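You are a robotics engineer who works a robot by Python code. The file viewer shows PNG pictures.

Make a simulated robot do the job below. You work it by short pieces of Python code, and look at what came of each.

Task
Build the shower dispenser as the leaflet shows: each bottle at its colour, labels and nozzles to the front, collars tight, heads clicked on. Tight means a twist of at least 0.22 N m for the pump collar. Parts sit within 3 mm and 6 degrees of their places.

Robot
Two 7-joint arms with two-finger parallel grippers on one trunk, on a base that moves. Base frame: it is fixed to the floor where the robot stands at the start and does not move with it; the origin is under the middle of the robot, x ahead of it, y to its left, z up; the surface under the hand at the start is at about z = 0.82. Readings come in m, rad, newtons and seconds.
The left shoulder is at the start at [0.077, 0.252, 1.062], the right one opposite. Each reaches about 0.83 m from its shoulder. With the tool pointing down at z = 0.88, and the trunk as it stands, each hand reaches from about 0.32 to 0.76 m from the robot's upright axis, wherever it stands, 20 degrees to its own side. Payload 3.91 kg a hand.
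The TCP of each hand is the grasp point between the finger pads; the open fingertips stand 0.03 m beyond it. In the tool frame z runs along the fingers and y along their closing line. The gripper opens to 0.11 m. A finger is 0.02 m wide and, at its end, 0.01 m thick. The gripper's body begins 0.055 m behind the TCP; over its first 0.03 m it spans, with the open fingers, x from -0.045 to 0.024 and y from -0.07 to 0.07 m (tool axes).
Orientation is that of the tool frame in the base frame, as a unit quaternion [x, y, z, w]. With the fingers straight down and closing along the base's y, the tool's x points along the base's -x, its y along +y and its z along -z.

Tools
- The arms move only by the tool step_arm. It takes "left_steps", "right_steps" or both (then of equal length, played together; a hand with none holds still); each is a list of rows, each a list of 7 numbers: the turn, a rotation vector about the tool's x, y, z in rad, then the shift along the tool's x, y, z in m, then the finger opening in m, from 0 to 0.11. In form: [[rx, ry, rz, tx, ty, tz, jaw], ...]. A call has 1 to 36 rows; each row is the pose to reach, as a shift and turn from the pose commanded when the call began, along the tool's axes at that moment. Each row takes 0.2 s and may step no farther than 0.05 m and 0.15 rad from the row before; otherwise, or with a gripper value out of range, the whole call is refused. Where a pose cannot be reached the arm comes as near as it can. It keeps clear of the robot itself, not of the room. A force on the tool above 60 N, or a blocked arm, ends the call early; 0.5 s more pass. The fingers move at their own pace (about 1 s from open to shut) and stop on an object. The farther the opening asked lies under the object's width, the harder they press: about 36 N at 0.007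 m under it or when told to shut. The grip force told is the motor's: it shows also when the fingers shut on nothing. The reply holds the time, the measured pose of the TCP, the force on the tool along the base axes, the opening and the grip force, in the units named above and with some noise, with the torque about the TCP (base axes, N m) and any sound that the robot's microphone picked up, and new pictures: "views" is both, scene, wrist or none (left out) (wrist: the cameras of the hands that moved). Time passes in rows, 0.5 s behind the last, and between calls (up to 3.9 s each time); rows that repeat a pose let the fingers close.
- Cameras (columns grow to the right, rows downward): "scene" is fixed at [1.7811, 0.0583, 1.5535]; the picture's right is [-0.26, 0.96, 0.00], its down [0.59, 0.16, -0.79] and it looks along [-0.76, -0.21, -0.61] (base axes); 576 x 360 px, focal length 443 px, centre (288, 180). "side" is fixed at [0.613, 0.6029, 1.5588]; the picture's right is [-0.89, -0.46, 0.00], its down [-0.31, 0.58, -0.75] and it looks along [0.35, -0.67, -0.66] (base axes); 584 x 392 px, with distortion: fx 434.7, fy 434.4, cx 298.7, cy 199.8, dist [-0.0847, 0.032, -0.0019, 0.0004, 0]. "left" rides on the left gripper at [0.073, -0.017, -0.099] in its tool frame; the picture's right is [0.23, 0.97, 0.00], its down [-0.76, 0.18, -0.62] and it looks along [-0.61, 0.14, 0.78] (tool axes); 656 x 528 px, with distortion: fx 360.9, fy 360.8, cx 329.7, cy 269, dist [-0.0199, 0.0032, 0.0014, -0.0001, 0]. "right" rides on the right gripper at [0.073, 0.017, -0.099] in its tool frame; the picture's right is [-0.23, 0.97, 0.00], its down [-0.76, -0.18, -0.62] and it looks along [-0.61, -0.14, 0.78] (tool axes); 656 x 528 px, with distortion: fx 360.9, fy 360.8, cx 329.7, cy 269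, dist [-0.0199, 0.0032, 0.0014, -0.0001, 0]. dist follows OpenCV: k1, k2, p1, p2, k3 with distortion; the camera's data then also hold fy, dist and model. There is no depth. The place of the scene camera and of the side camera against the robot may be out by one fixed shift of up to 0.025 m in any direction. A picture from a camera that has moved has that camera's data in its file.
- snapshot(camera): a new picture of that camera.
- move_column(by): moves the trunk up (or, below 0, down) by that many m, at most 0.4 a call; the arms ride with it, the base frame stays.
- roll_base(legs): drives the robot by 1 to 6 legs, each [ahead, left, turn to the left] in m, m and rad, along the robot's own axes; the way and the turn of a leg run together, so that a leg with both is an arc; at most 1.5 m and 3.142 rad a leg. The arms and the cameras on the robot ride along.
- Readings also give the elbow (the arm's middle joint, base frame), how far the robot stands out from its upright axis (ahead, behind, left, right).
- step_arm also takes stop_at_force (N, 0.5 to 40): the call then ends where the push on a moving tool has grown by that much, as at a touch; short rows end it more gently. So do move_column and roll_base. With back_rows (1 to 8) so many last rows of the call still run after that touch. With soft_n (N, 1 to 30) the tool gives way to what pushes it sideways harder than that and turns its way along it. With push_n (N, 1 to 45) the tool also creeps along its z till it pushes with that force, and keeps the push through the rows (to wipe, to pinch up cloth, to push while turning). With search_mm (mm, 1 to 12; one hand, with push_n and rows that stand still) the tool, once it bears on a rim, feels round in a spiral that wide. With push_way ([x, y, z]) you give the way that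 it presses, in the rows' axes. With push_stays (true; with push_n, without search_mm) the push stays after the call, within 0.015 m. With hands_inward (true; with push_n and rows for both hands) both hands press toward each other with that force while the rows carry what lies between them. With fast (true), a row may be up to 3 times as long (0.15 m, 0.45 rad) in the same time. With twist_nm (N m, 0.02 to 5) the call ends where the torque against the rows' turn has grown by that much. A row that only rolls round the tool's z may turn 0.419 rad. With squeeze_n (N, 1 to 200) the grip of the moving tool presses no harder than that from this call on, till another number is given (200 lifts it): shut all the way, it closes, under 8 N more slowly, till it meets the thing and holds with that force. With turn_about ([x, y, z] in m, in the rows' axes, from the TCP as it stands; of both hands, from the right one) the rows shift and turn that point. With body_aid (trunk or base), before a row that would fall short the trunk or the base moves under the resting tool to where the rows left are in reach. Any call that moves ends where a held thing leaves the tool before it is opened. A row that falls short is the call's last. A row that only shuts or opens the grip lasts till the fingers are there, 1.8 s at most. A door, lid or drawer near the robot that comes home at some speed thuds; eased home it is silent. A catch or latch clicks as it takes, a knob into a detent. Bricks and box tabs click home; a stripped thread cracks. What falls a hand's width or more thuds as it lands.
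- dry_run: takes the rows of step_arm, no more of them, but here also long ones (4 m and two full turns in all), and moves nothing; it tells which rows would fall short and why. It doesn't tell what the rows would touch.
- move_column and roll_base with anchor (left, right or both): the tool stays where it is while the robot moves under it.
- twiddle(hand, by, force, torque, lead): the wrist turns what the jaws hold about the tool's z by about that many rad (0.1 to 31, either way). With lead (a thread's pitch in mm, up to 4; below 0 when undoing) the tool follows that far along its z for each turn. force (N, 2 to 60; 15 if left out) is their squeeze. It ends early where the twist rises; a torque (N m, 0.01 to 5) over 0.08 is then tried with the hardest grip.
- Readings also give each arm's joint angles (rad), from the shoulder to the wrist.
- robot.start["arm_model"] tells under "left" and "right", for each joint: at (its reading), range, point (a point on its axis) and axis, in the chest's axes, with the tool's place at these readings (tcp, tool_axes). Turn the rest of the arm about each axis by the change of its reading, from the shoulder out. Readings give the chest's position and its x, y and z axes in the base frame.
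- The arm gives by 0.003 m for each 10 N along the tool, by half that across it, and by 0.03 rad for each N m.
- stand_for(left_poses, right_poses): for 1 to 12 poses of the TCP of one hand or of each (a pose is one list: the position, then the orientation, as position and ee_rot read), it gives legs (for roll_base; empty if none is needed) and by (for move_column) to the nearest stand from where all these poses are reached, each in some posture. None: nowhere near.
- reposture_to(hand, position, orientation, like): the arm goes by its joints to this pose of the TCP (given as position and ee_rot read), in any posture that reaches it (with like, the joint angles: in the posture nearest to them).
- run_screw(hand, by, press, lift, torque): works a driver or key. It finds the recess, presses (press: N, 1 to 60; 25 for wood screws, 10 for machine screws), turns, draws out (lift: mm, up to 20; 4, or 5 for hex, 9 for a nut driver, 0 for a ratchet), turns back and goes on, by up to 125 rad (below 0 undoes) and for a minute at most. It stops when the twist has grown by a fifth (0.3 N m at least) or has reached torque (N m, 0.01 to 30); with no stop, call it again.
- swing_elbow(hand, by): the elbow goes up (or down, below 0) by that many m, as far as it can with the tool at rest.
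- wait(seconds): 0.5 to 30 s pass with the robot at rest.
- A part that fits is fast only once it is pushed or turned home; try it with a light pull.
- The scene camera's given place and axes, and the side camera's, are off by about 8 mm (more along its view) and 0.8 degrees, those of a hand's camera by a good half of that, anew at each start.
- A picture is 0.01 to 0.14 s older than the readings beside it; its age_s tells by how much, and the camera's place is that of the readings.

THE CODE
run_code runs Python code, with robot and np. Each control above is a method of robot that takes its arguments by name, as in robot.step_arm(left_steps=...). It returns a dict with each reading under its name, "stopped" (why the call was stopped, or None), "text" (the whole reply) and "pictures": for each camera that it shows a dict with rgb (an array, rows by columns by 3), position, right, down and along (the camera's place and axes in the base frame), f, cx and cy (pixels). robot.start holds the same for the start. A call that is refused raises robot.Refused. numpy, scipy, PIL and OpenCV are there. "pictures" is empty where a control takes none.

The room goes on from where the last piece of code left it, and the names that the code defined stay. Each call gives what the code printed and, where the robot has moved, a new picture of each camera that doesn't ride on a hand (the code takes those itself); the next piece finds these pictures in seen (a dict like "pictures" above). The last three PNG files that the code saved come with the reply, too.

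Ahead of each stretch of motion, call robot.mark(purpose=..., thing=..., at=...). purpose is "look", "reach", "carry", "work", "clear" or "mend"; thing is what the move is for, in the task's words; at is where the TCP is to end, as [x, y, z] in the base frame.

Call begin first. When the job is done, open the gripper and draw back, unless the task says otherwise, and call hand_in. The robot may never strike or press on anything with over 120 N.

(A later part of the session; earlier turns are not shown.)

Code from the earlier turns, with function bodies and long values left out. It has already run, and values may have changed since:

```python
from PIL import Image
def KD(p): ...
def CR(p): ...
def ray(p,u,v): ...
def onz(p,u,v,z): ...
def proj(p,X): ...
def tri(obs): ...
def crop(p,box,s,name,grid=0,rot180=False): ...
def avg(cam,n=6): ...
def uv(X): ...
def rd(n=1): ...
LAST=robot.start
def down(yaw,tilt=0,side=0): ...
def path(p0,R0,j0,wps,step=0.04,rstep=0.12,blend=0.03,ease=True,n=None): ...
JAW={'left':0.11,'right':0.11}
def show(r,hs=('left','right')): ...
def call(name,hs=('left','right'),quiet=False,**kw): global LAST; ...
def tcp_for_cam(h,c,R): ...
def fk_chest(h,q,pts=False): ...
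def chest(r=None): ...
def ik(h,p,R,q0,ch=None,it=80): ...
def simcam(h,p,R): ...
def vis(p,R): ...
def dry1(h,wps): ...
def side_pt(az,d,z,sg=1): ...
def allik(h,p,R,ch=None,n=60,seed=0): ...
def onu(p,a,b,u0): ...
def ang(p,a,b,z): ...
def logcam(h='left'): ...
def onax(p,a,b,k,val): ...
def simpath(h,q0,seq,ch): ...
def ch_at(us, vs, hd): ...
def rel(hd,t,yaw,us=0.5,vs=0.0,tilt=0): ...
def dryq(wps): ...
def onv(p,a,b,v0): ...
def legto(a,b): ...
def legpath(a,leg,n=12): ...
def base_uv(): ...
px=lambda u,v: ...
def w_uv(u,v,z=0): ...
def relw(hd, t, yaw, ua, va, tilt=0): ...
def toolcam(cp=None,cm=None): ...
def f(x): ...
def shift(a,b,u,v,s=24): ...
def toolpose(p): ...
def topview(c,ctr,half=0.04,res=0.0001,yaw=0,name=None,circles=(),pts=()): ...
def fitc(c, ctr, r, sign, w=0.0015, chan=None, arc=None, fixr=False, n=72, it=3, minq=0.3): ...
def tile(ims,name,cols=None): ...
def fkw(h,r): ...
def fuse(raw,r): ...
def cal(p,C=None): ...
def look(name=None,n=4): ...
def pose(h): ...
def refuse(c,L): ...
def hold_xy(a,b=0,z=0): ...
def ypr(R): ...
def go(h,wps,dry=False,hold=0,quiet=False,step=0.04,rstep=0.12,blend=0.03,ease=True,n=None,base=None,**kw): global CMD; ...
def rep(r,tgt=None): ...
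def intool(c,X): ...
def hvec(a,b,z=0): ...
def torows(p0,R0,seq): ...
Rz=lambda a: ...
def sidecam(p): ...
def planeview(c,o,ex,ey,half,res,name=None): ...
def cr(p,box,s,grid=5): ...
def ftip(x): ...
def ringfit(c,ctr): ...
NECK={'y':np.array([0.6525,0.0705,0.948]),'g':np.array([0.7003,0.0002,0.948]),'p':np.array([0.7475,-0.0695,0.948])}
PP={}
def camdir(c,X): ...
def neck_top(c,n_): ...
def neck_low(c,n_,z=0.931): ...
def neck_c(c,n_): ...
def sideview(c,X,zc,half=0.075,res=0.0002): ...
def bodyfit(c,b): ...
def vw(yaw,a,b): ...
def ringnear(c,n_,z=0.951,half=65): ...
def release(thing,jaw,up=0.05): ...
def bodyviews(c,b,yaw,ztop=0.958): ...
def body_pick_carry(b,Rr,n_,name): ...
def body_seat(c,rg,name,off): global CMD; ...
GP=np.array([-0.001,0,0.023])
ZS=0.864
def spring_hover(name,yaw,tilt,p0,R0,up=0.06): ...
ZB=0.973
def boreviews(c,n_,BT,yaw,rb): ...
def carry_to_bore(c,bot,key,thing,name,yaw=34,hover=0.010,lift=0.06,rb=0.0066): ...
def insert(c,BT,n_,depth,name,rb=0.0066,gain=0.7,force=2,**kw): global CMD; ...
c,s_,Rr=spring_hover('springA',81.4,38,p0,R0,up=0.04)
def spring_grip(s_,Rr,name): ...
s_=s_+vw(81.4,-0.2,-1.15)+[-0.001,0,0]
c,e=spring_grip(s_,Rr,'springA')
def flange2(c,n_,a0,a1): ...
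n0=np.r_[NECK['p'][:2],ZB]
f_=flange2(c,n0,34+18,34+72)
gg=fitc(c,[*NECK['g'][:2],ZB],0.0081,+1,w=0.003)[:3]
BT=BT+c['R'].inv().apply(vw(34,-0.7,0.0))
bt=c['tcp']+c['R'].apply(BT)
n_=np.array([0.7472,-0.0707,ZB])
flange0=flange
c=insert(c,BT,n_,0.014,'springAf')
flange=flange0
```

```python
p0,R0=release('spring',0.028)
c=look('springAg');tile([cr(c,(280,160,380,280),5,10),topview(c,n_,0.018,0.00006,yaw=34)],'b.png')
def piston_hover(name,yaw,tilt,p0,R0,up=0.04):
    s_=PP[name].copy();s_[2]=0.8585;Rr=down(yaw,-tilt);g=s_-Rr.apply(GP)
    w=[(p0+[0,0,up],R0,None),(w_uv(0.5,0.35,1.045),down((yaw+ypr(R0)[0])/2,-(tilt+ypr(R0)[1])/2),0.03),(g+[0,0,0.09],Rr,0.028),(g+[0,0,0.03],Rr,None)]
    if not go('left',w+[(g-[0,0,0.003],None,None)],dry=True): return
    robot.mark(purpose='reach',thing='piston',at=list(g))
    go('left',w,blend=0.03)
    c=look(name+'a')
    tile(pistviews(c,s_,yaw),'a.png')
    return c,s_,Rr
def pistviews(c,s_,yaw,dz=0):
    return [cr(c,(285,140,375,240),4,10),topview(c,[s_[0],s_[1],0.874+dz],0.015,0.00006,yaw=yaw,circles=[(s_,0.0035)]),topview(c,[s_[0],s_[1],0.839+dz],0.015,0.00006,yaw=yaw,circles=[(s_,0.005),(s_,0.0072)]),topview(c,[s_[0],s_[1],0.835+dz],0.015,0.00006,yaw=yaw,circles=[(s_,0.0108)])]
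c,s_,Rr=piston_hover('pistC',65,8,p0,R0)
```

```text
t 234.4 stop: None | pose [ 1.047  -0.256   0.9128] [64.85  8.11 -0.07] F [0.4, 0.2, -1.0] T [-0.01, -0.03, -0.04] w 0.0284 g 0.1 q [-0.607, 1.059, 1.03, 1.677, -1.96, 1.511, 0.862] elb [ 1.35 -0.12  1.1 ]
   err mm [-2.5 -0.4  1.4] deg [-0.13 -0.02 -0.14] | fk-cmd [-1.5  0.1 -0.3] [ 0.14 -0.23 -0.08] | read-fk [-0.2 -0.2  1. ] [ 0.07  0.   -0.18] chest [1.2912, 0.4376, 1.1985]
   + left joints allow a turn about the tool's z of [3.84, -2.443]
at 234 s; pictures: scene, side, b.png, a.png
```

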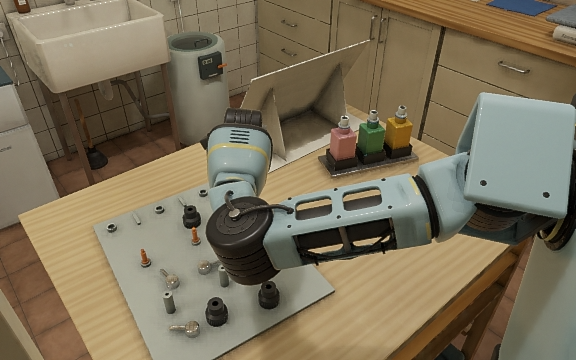

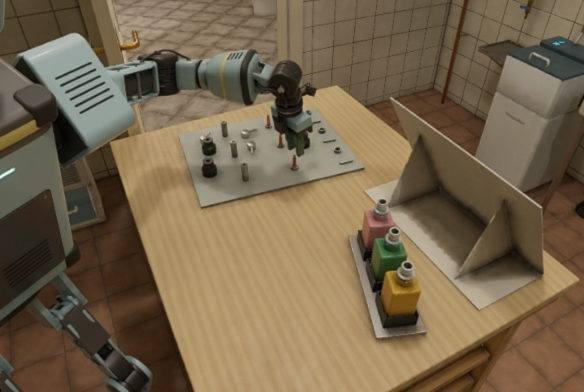

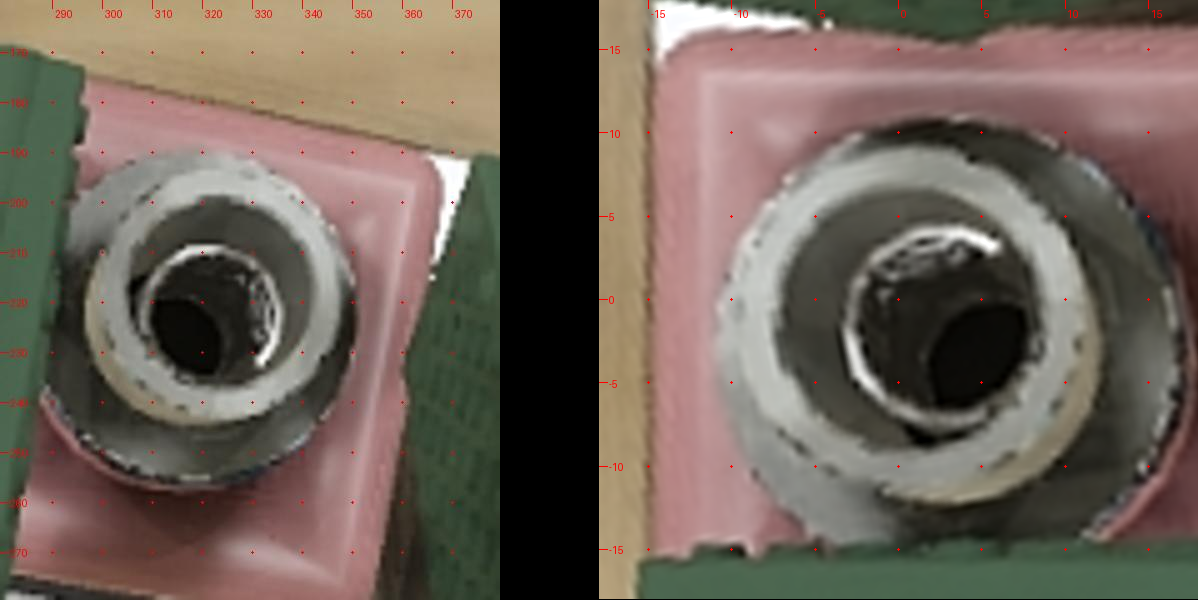

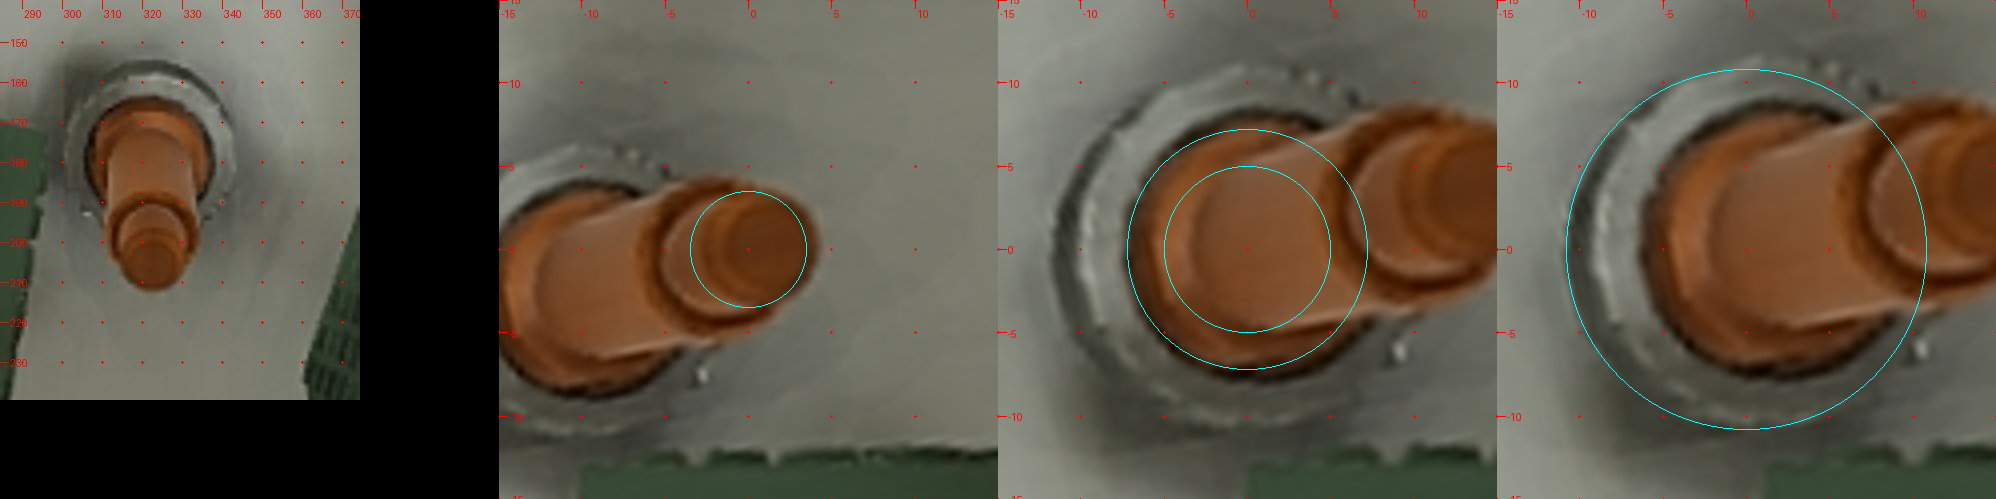

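```python
NECK['p']=np.array([0.7478,-0.0710,0.948])
def piston_grip(s_,Rr,name):
    g=s_-Rr.apply(GP)
    go('left',[(g+[0,0,0.016],Rr,None),(g,Rr,0.024)],step=0.012,blend=0.005,quiet=True)
    go('left',[(None,None,0.0)],squeeze_n=6)
    c=look(name+'b');yaw=ypr(Rr)[0];e=c['tcp']+c['R'].apply(GP);print('grasp point',e)
    tile(pistviews(c,e,yaw),'b.png')
    return c,e
s_=s_+vw(65,1.2,0.4)
c,e=piston_grip(s_,Rr,'pistC')
if 0.008<LAST['left_gripper_width']<0.012:
    c,BT,R2,n_=carry_to_bore(c,np.r_[e[:2],0.829],'y','piston','pistC',rb=0.0072)
```

```text
t 237.5 stop: None | pose [ 1.0508 -0.2554  0.8807] [65.3   8.1  -0.11] F [-0.5, 0.5, -0.4] T [-0.02, 0.02, 0.04] w 0.0096 g 7.1 q [-0.592, 1.044, 0.939, 1.656, -1.983, 1.431, 0.873] elb [ 1.35 -0.12  1.09]
   err mm [-0.1 -0.8  0.5] deg [ 0.17 -0.43 -0.02] | fk-cmd [-0.1 -0.1 -1.4] [ 0.02 -0.3   0.26] | read-fk [-0.4 -1.5  1.7] [-0.01  0.03 -0.08] chest [1.291, 0.4376, 1.1985]
   + left_mean force [-0.34, 0.08, 0.1]
   + left joints allow a turn about the tool's z of [3.84, -2.793]
grasp point [ 1.0499 -0.2575  0.8577]
t 241.7 stop: None | pose [0.6568 0.0729 1.0376] [34.1   8.09  0.16] F [0.6, -0.5, -0.2] T [0.0, -0.03, 0.0] w 0.0096 g 7.4 q [-0.972, 2.445, 1.208, 1.028, -1.422, 1.401, 0.955] elb [0.97 0.01 1.24]
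   err mm [2.6 2.  2.9] deg [0.22 0.15 0.06] | fk-cmd [0.1 0.2 1. ] [ 0.25 -0.08  0.19] | read-fk [ 0.2 -0.5  0.5] [ 0.03 -0.02  0.14] chest [1.2901, 0.4369, 1.1978]
   + left joints allow a turn about the tool's z of [3.84, -2.094]
(array([0.6518, 0.0702, 0.973 ]), 0.1389474312267613) bottom-bore mm [ 3.0421  1.6289 12.9197]
at 242 s; pictures: scene, side, b.png, a.png
```

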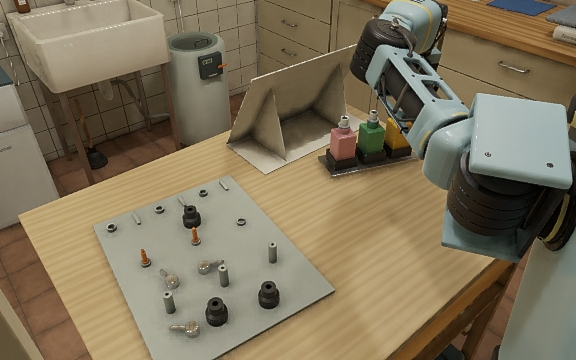

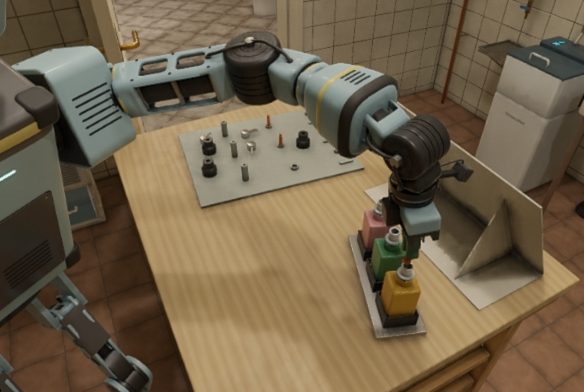

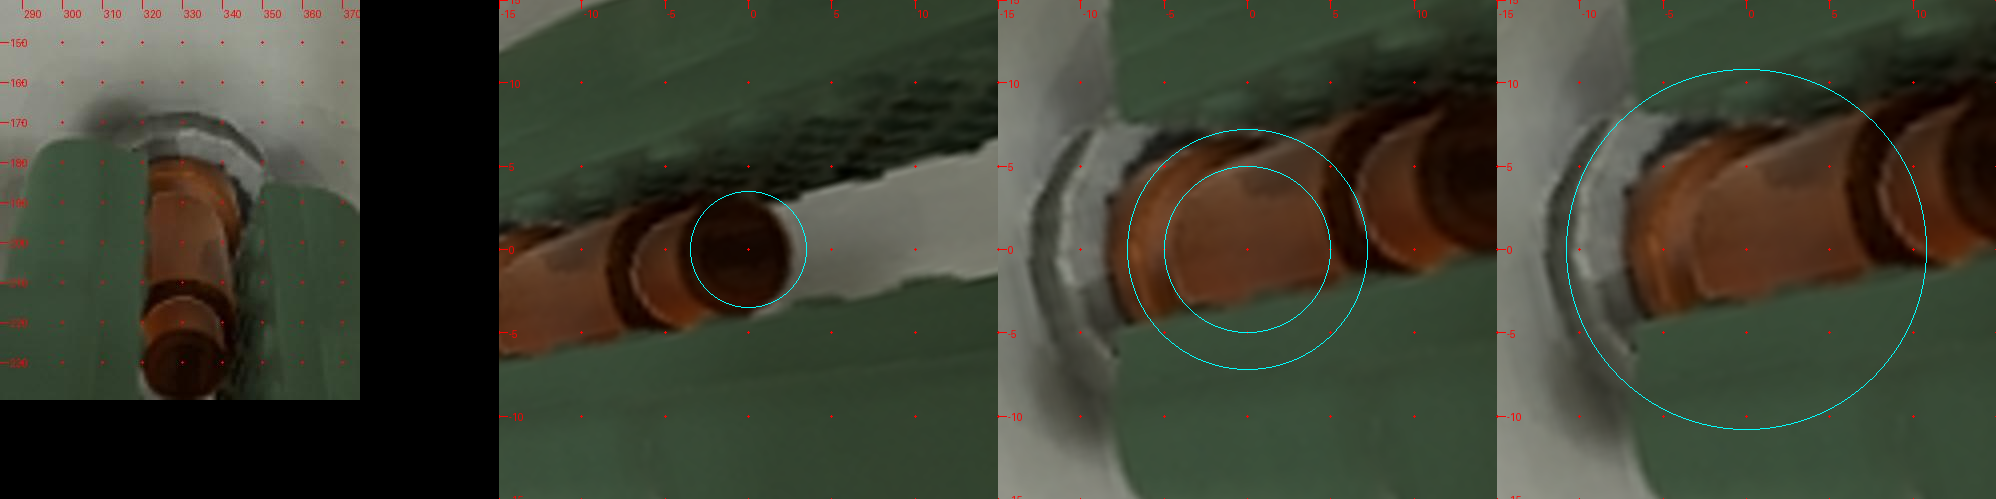

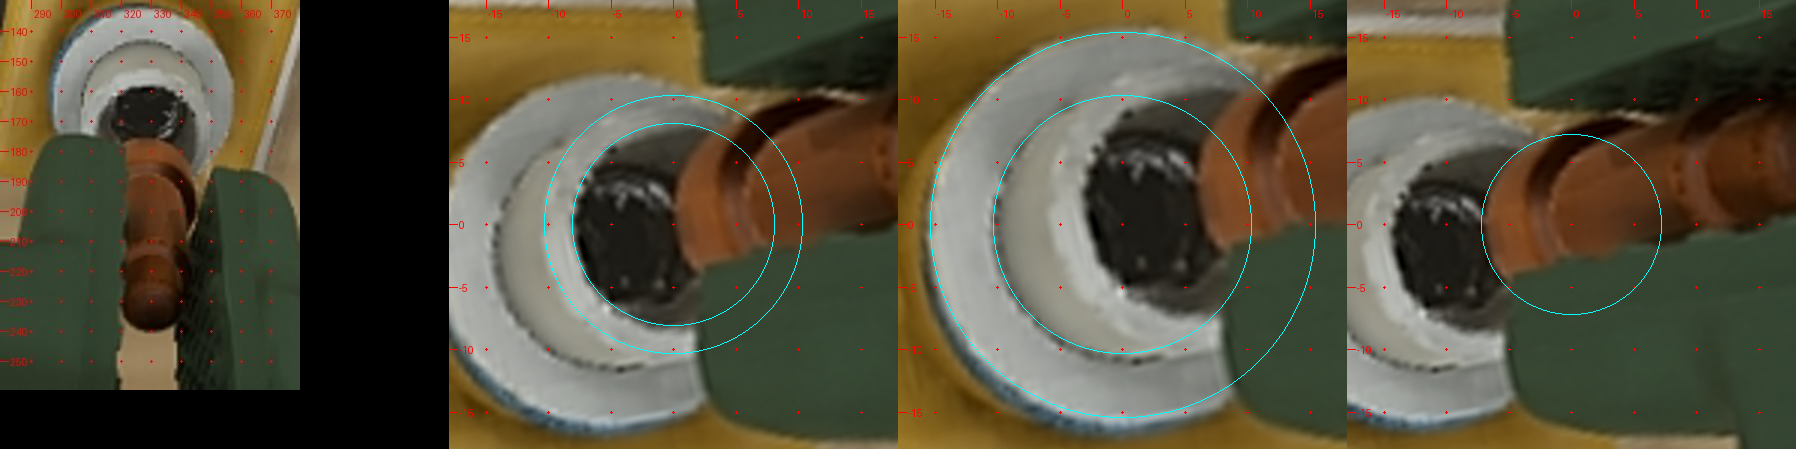

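```python
def align(c,BT,n_,name,heights=(0.004,0.0015),tol=0.0007,rb=0.0072,fit=None):
    fit=fit or flange
    for i,h in enumerate(heights):
        p0,R0=pose('left');d=n_-(p0+R0.apply(BT))
        if np.linalg.norm(d[:2])<tol: break
        dz=min(d[2]+h,0)
        go('left',[(p0+[d[0],d[1],dz*0.6],None,None),(p0+[d[0],d[1],dz],None,None)],step=0.004,blend=0.002,quiet=True)
        c=look(name+str(i));f_=fit(c,n_);n_=f_[0];print(f_,'bottom-target mm',(c['tcp']+c['R'].apply(BT)-n_)*1000)
    tile(boreviews(c,n_,BT,ypr(c['R'])[0],rb),'a.png');return c,n_
BT=BT+c['R'].inv().apply(vw(34,-0.3,0))
c,n_=align(c,BT,n_,'pistCd')
```

```text
(array([0.6521, 0.0699, 0.973 ]), 0.1492269336511058) bottom-target mm [-0.597  -0.1134  1.895 ]
at 243 s; pictures: scene, side, a.png
```

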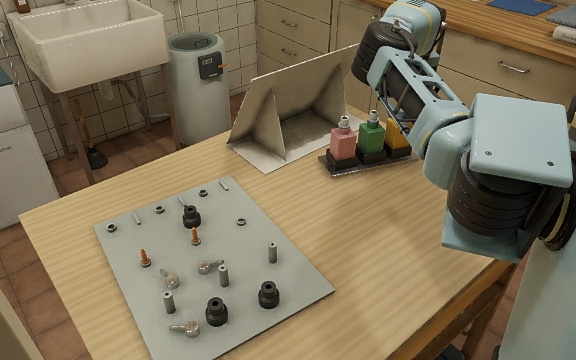

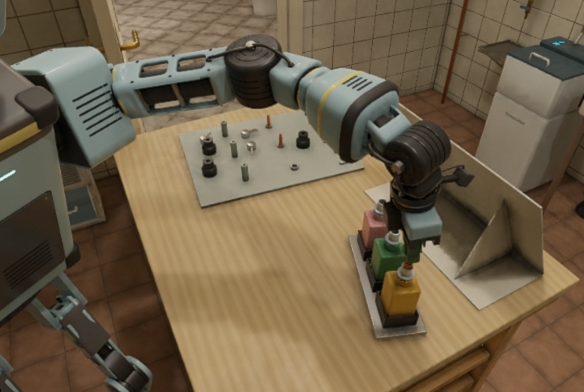

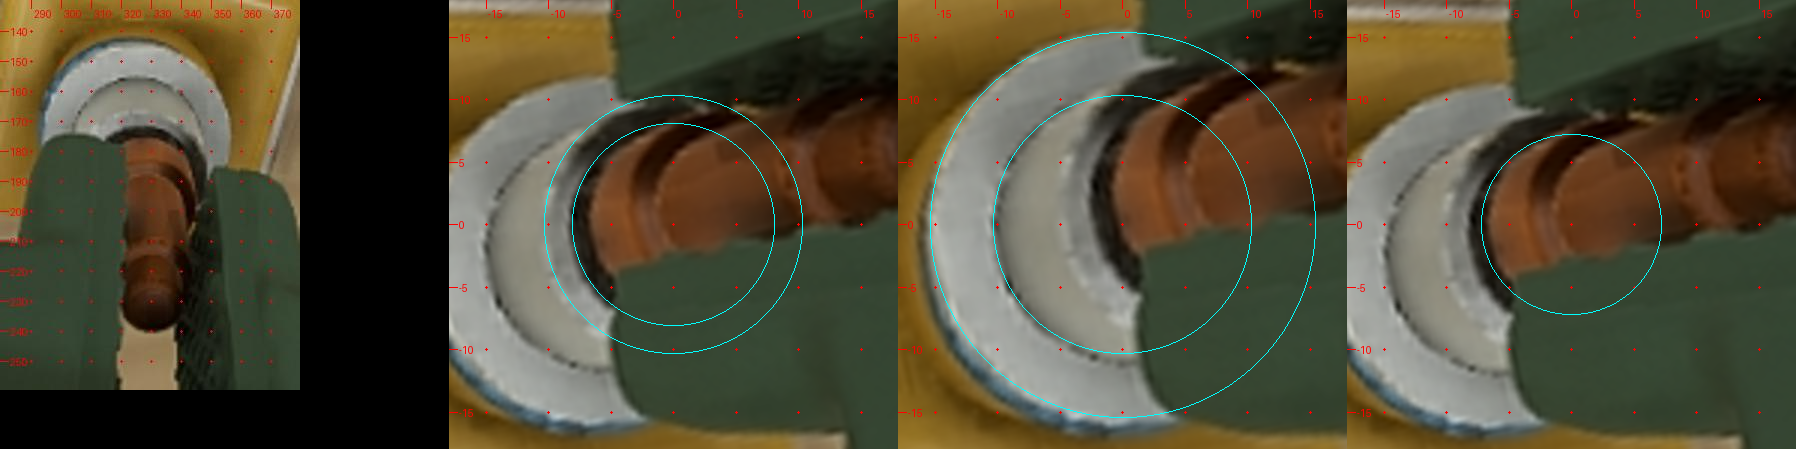

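```python
import inspect
print(BT, n_, pose('left')[0], JAW)
```

```text
[-0.0048  0.0001  0.0515] [0.6521 0.0699 0.973 ] [0.6537 0.0711 1.0266] {'left': 0.0, 'right': 0.11}
at 243 s; pictures: none, as the robot has not moved
```

```python
robot.mark(purpose='carry',thing='piston',at=[0.6537,0.0711,1.008])
c=insert(c,BT,n_,0.016,'pistCi',rb=0.0072)
```

```text
t 245.0 stop: stopped in row 8 (left hand): the force on the tool changed by as much as was asked; the commanded pose now lies on the row's line, as far along as the tool got | pose [0.6544 0.0711 1.0127] [34.11  8.14  0.07] F [0.4, -0.3, 0.5] T [-0.02, 0.0, 0.0] w 0.0096 g 7.8 q [-1.009, 2.452, 1.187, 1.011, -1.419, 1.353, 0.949] elb [0.97 0.01 1.23]
   err mm [ 0.3 -0.1  4. ] deg [-0.04  0.01  0.  ] | fk-cmd [ 0.3 -1.3  2.7] [ 0.15 -0.14  0.29] | read-fk [-0.4  1.4 -0.2] [0.02 0.01 0.04] chest [1.2904, 0.4368, 1.1978]
   + left joints allow a turn about the tool's z of [3.84, -2.094]
   + stopped in row 8 (left hand) the force on the tool changed by as much as was asked; the commanded pose now lies on the row's line, as far along as the tool got
(array([0.6523, 0.0698, 0.973 ]), 0.13912255226643072) bottom-bore mm [ -0.1574  -0.126  -12.0088]
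at 245 s; pictures: scene, side, a.png
```

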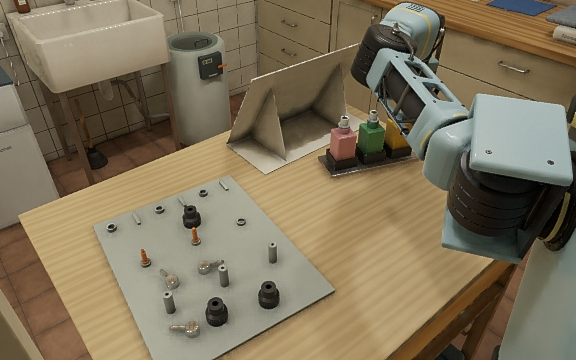

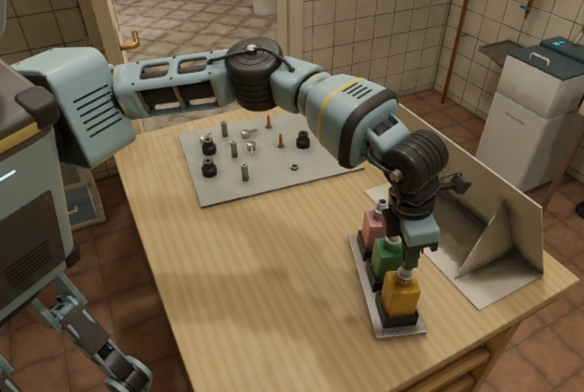

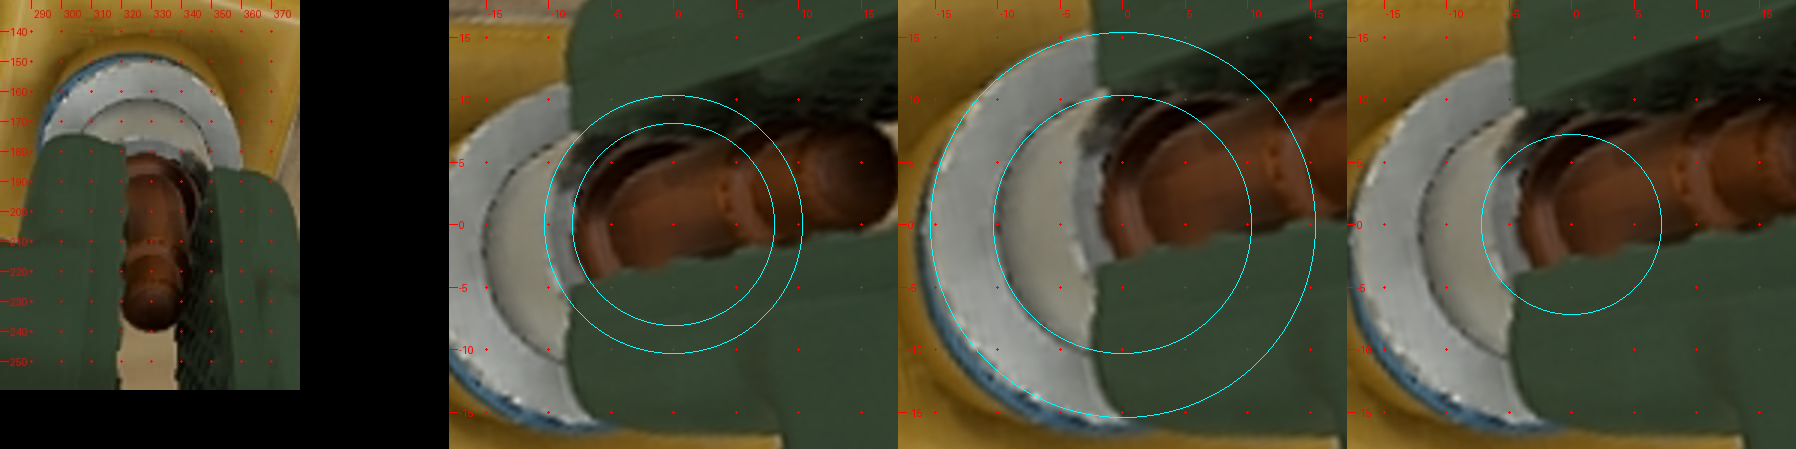

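```python
p0,R0=release('piston',0.026)
c=look('pistCr')
tile([cr(c,(270,120,390,270),4,10),sideview(c,n_,0.985,0.04,0.00015)],'a.png')
```

```text
at 246 s; pictures: scene, side, a.png
```

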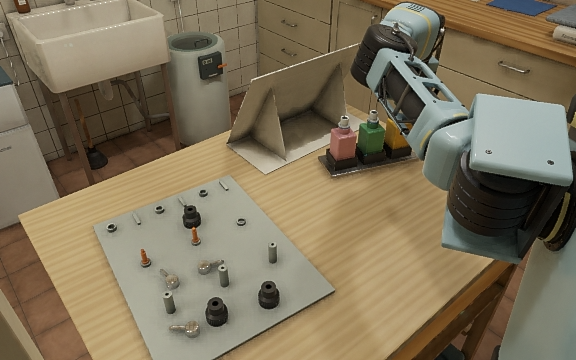

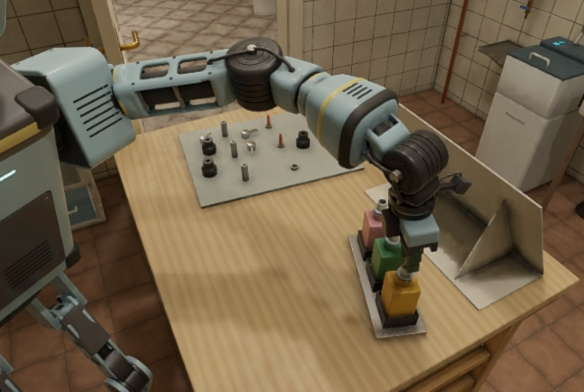

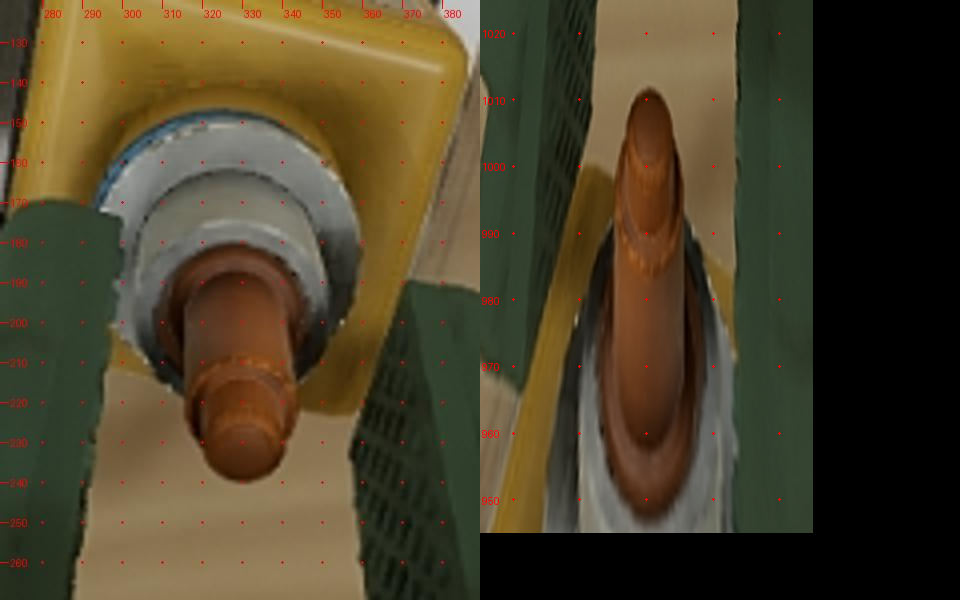

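```python
c,s_,Rr=piston_hover('pistB',75,8,p0,R0,up=0.06)
```

```text
t 250.1 stop: None | pose [ 1.1338 -0.3332  0.9106] [74.88  8.33  0.06] F [0.2, -0.4, -0.1] T [-0.02, -0.01, -0.02] w 0.0285 g 0.1 q [-0.604, 0.944, 1.194, 1.471, -2.011, 1.545, 0.688] elb [ 1.38 -0.11  1.08]
   err mm [-1.6 -1.6 -0.8] deg [-0.3   0.14 -0.13] | fk-cmd [-3.2 -1.1 -0.7] [-0.26  0.19 -0.18] | read-fk [ 0.7 -2.4  0.4] [-0.07 -0.08 -0.07] chest [1.2889, 0.4387, 1.1957]
   + left joints allow a turn about the tool's z of [3.665, -2.793]
at 250 s; pictures: scene, side, a.png
```

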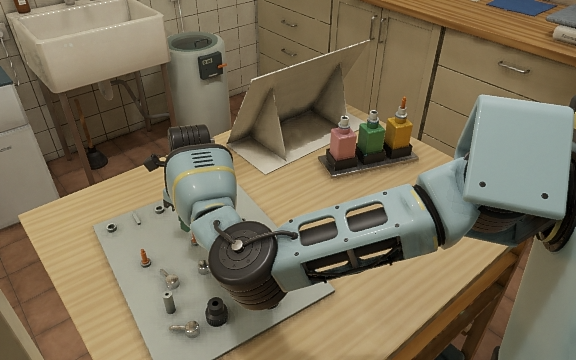

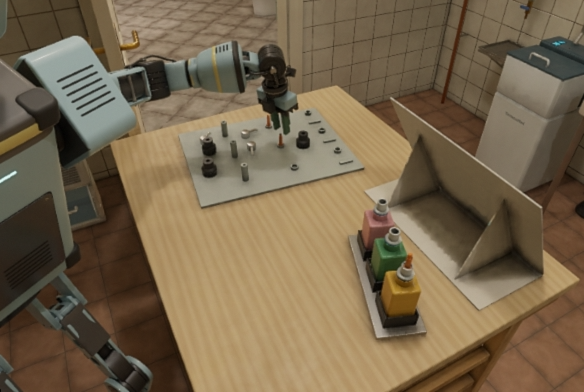

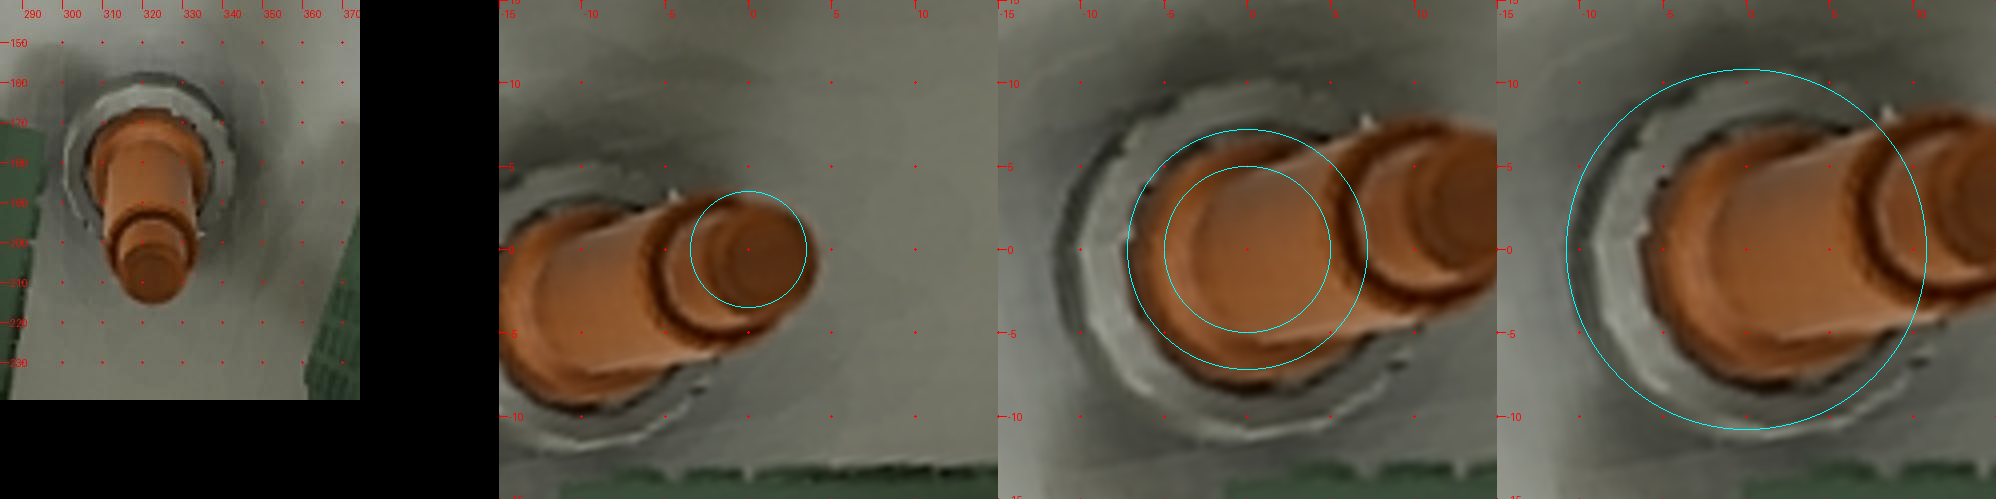

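```python
s_=s_+vw(75,0.6,0.7)
tile(pistviews(c,s_,75),'a.png')
c,e=piston_grip(s_,Rr,'pistB')
```

```text
t 252.5 stop: None | pose [ 1.1345 -0.33    0.8806] [74.88  8.    0.2 ] F [0.9, -0.6, 0.5] T [-0.03, -0.03, -0.01] w 0.0096 g 7.2 q [-0.578, 0.93, 1.112, 1.449, -2.019, 1.48, 0.688] elb [ 1.37 -0.1   1.07]
   err mm [ 0.1 -0.1  0. ] deg [-0.02 -0.01  0.01] | fk-cmd [-3.7 -0.7 -1.3] [-0.21  0.3  -0.37] | read-fk [ 1.  -2.   0.1] [-0.09  0.07 -0.02] chest [1.289, 0.4387, 1.1957]
   + left_mean force [-0.04, 0.03, 0.05]
   + left joints allow a turn about the tool's z of [3.665, -2.793]
grasp point [ 1.1339 -0.3321  0.8577]
at 253 s; pictures: scene, side, a.png, b.png
```

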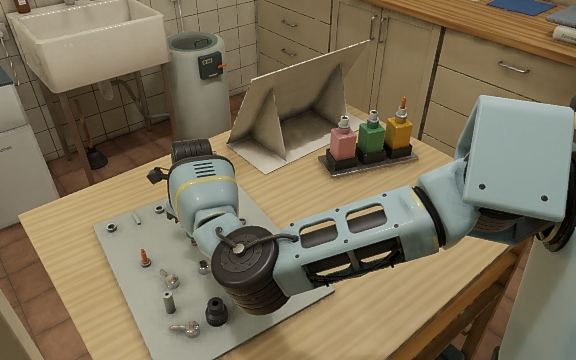

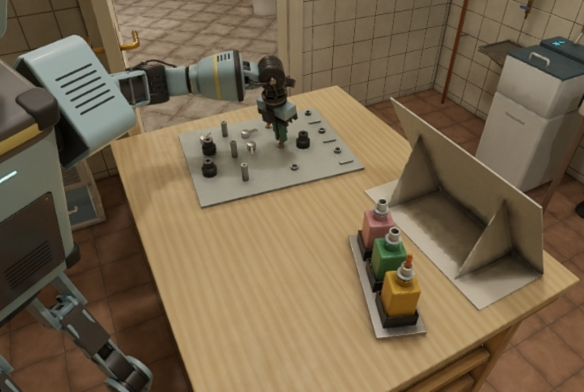

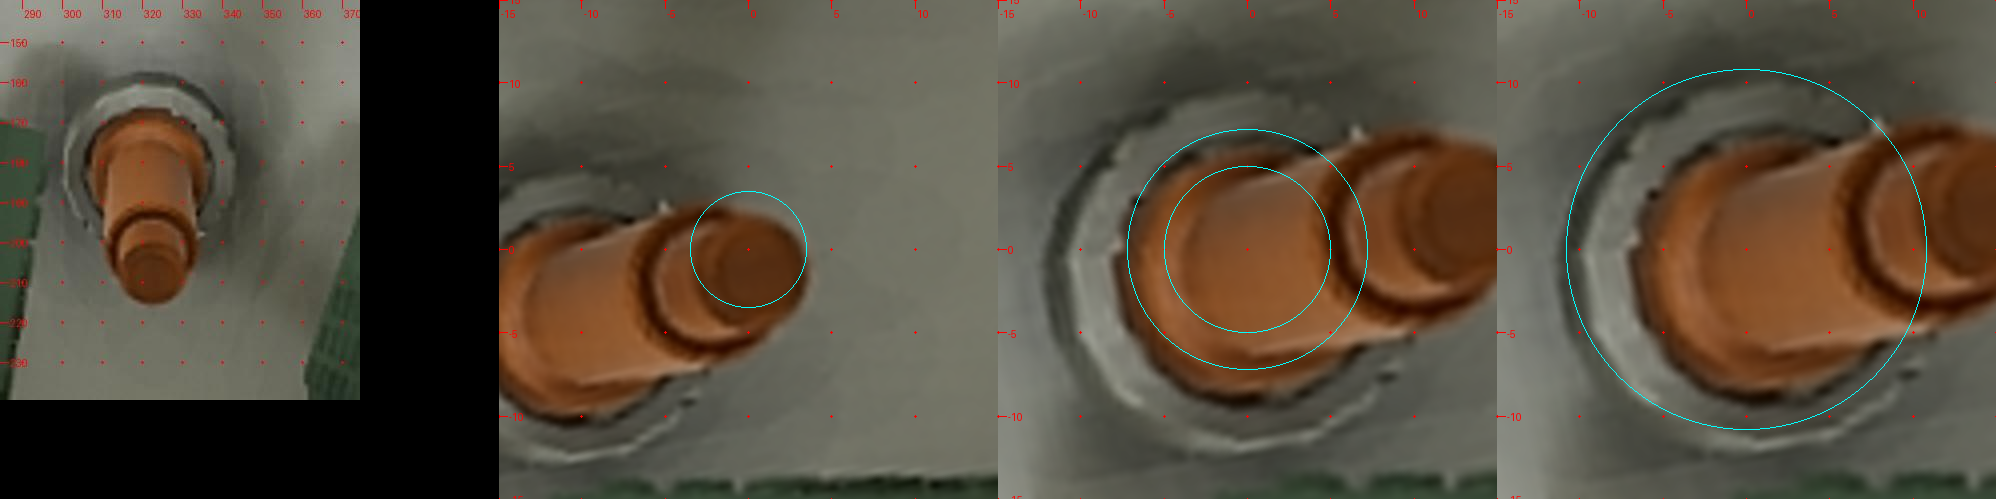

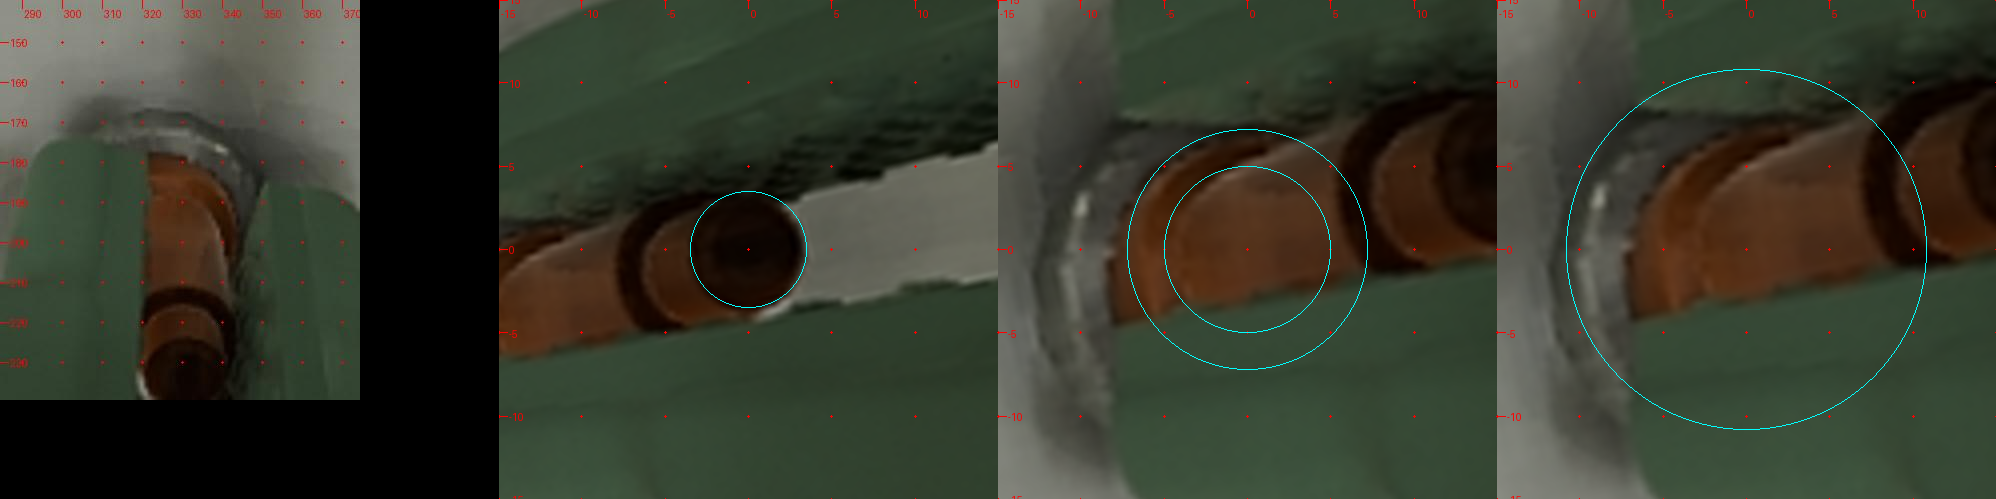

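```python
c,BT,R2,n_=carry_to_bore(c,np.r_[e[:2],0.829]+vw(75,-0.4,-0.4),'g','piston','pistB',rb=0.0072)
```

```text
t 256.8 stop: None | pose [ 0.6996 -0.0015  1.035 ] [34.03  7.6  -0.02] F [0.2, -0.9, 0.3] T [0.03, 0.0, 0.02] w 0.0095 g 6.7 q [-0.878, 2.238, 1.115, 1.185, -1.415, 1.382, 0.89] elb [ 1.02 -0.04  1.25]
   err mm [-1.2 -1.6  0.4] deg [ 0.04 -0.45  0.06] | fk-cmd [-0.2  0.2 -0.2] [-0.21 -0.17 -0.35] | read-fk [-1.4 -0.4  0.3] [0.07 0.02 0.04] chest [1.2904, 0.4369, 1.1954]
   + left joints allow a turn about the tool's z of [3.84, -2.094]
(array([ 0.699 , -0.0013,  0.973 ]), 0.08314268396293276) bottom-bore mm [-1.0173 -1.8462 10.3809]
at 257 s; pictures: scene, side, a.png
```

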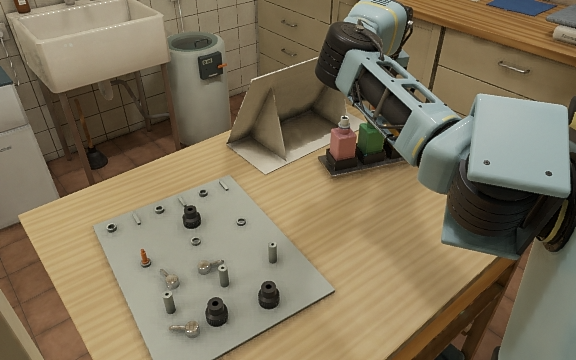

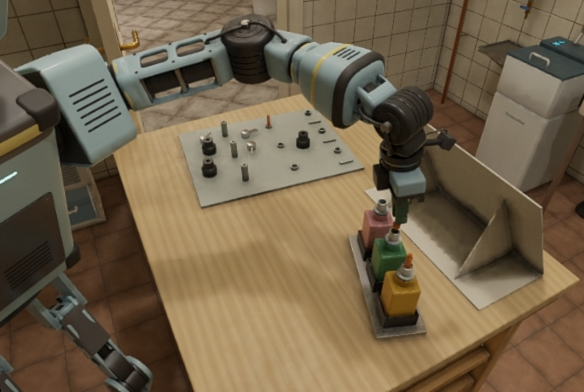

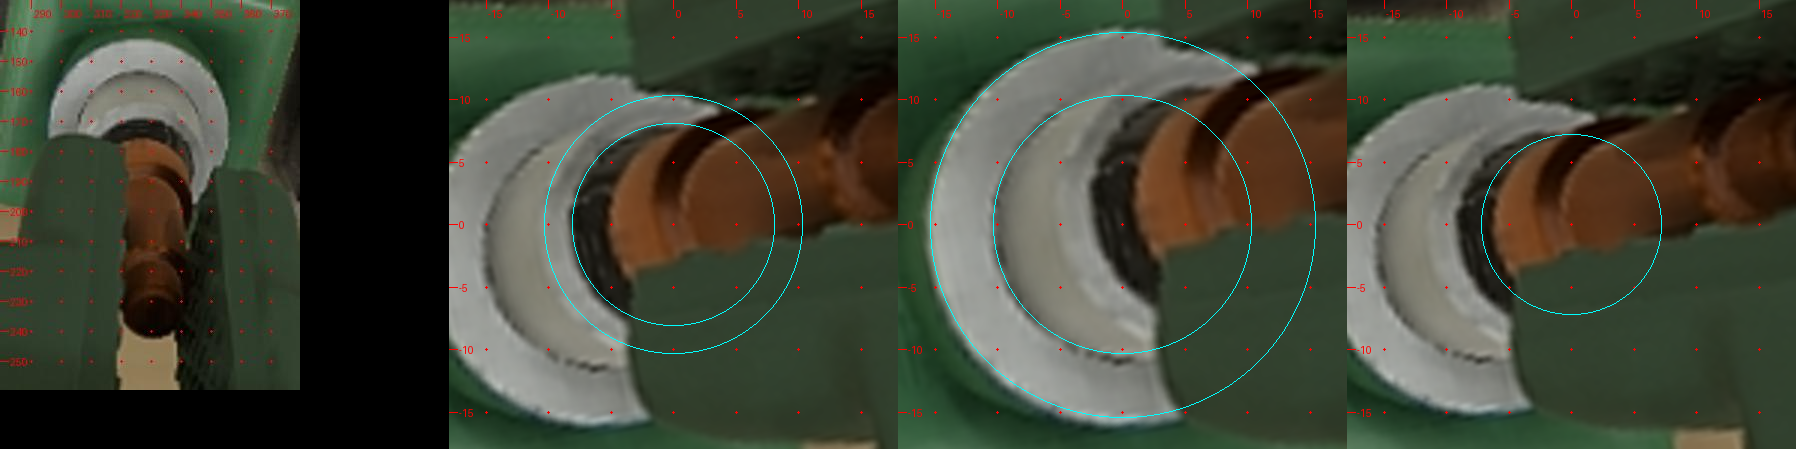

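```python
BT=BT+c['R'].inv().apply(vw(34,0.5,0.2))
c,n_=align(c,BT,n_,'pistBd')
```

```text
(array([ 0.6987, -0.0011,  0.973 ]), 0.10207268873189783) bottom-target mm [ 0.3624 -0.313   3.9242]
at 258 s; pictures: scene, side, a.png
```

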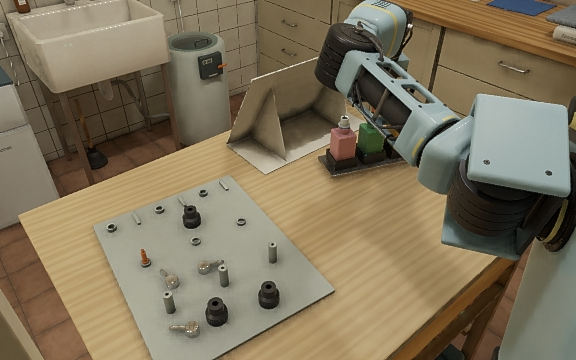

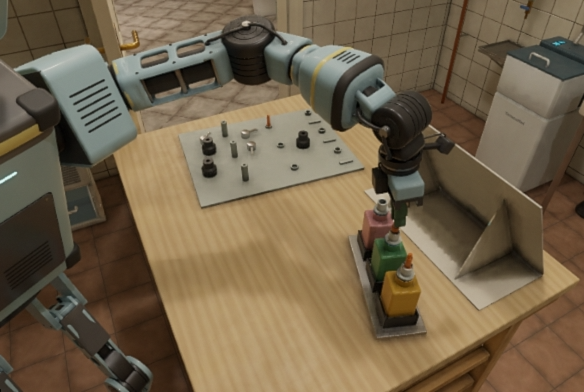

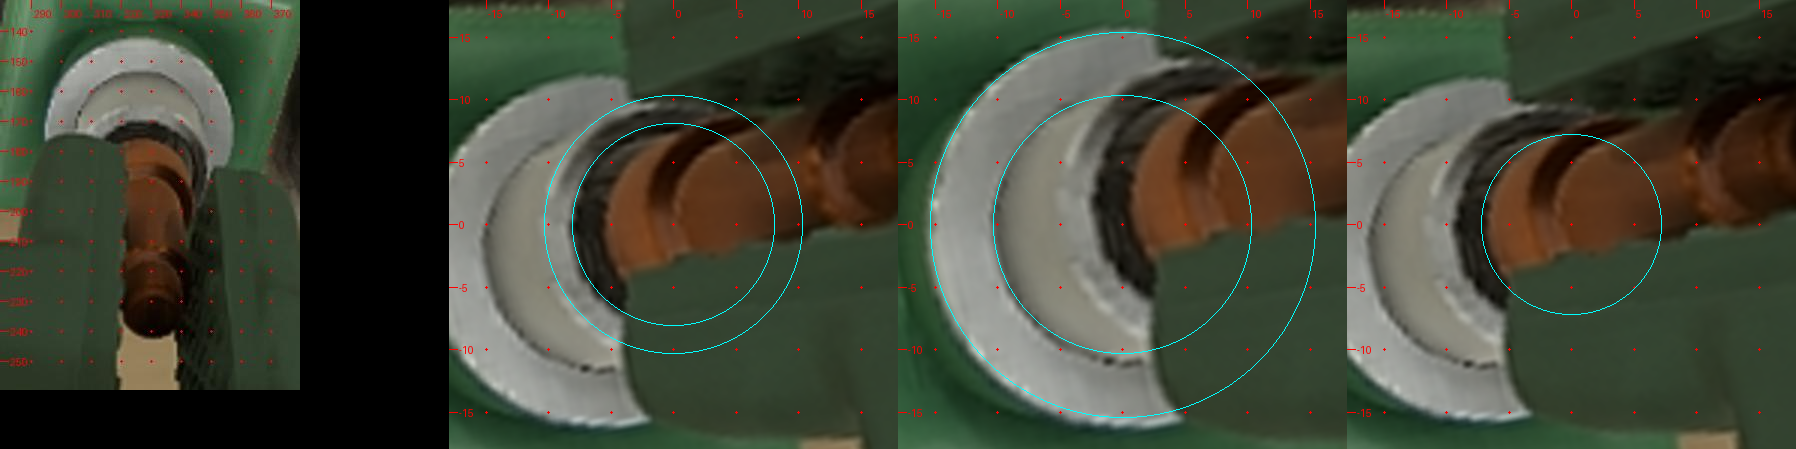

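```python
c=insert(c,BT,n_,0.015,'pistBi',rb=0.0072)
```

```text
t 259.8 stop: stopped in row 8 (left hand): the force on the tool changed by as much as was asked; the commanded pose now lies on the row's line, as far along as the tool got | pose [ 0.7011 -0.0004  1.0126] [34.06  7.7   0.17] F [-0.8, 0.1, 0.9] T [-0.02, -0.03, 0.02] w 0.0095 g 6.6 q [-0.89, 2.239, 1.054, 1.204, -1.396, 1.311, 0.902] elb [ 1.02 -0.04  1.25]
   err mm [ 1.  -0.3  3. ] deg [0.06 0.22 0.04] | fk-cmd [0.4 0.1 2.1] [-0.1   0.   -0.35] | read-fk [-0.8  0.   1.1] [0.   0.1  0.03] chest [1.2901, 0.4376, 1.1963]
   + left joints allow a turn about the tool's z of [3.84, -2.094]
   + stopped in row 8 (left hand) the force on the tool changed by as much as was asked; the commanded pose now lies on the row's line, as far along as the tool got
(array([ 0.6996, -0.0009,  0.973 ]), 0.12228073016330894) bottom-bore mm [  0.0898  -0.6231 -12.0145]
at 260 s; pictures: scene, side, a.png
```

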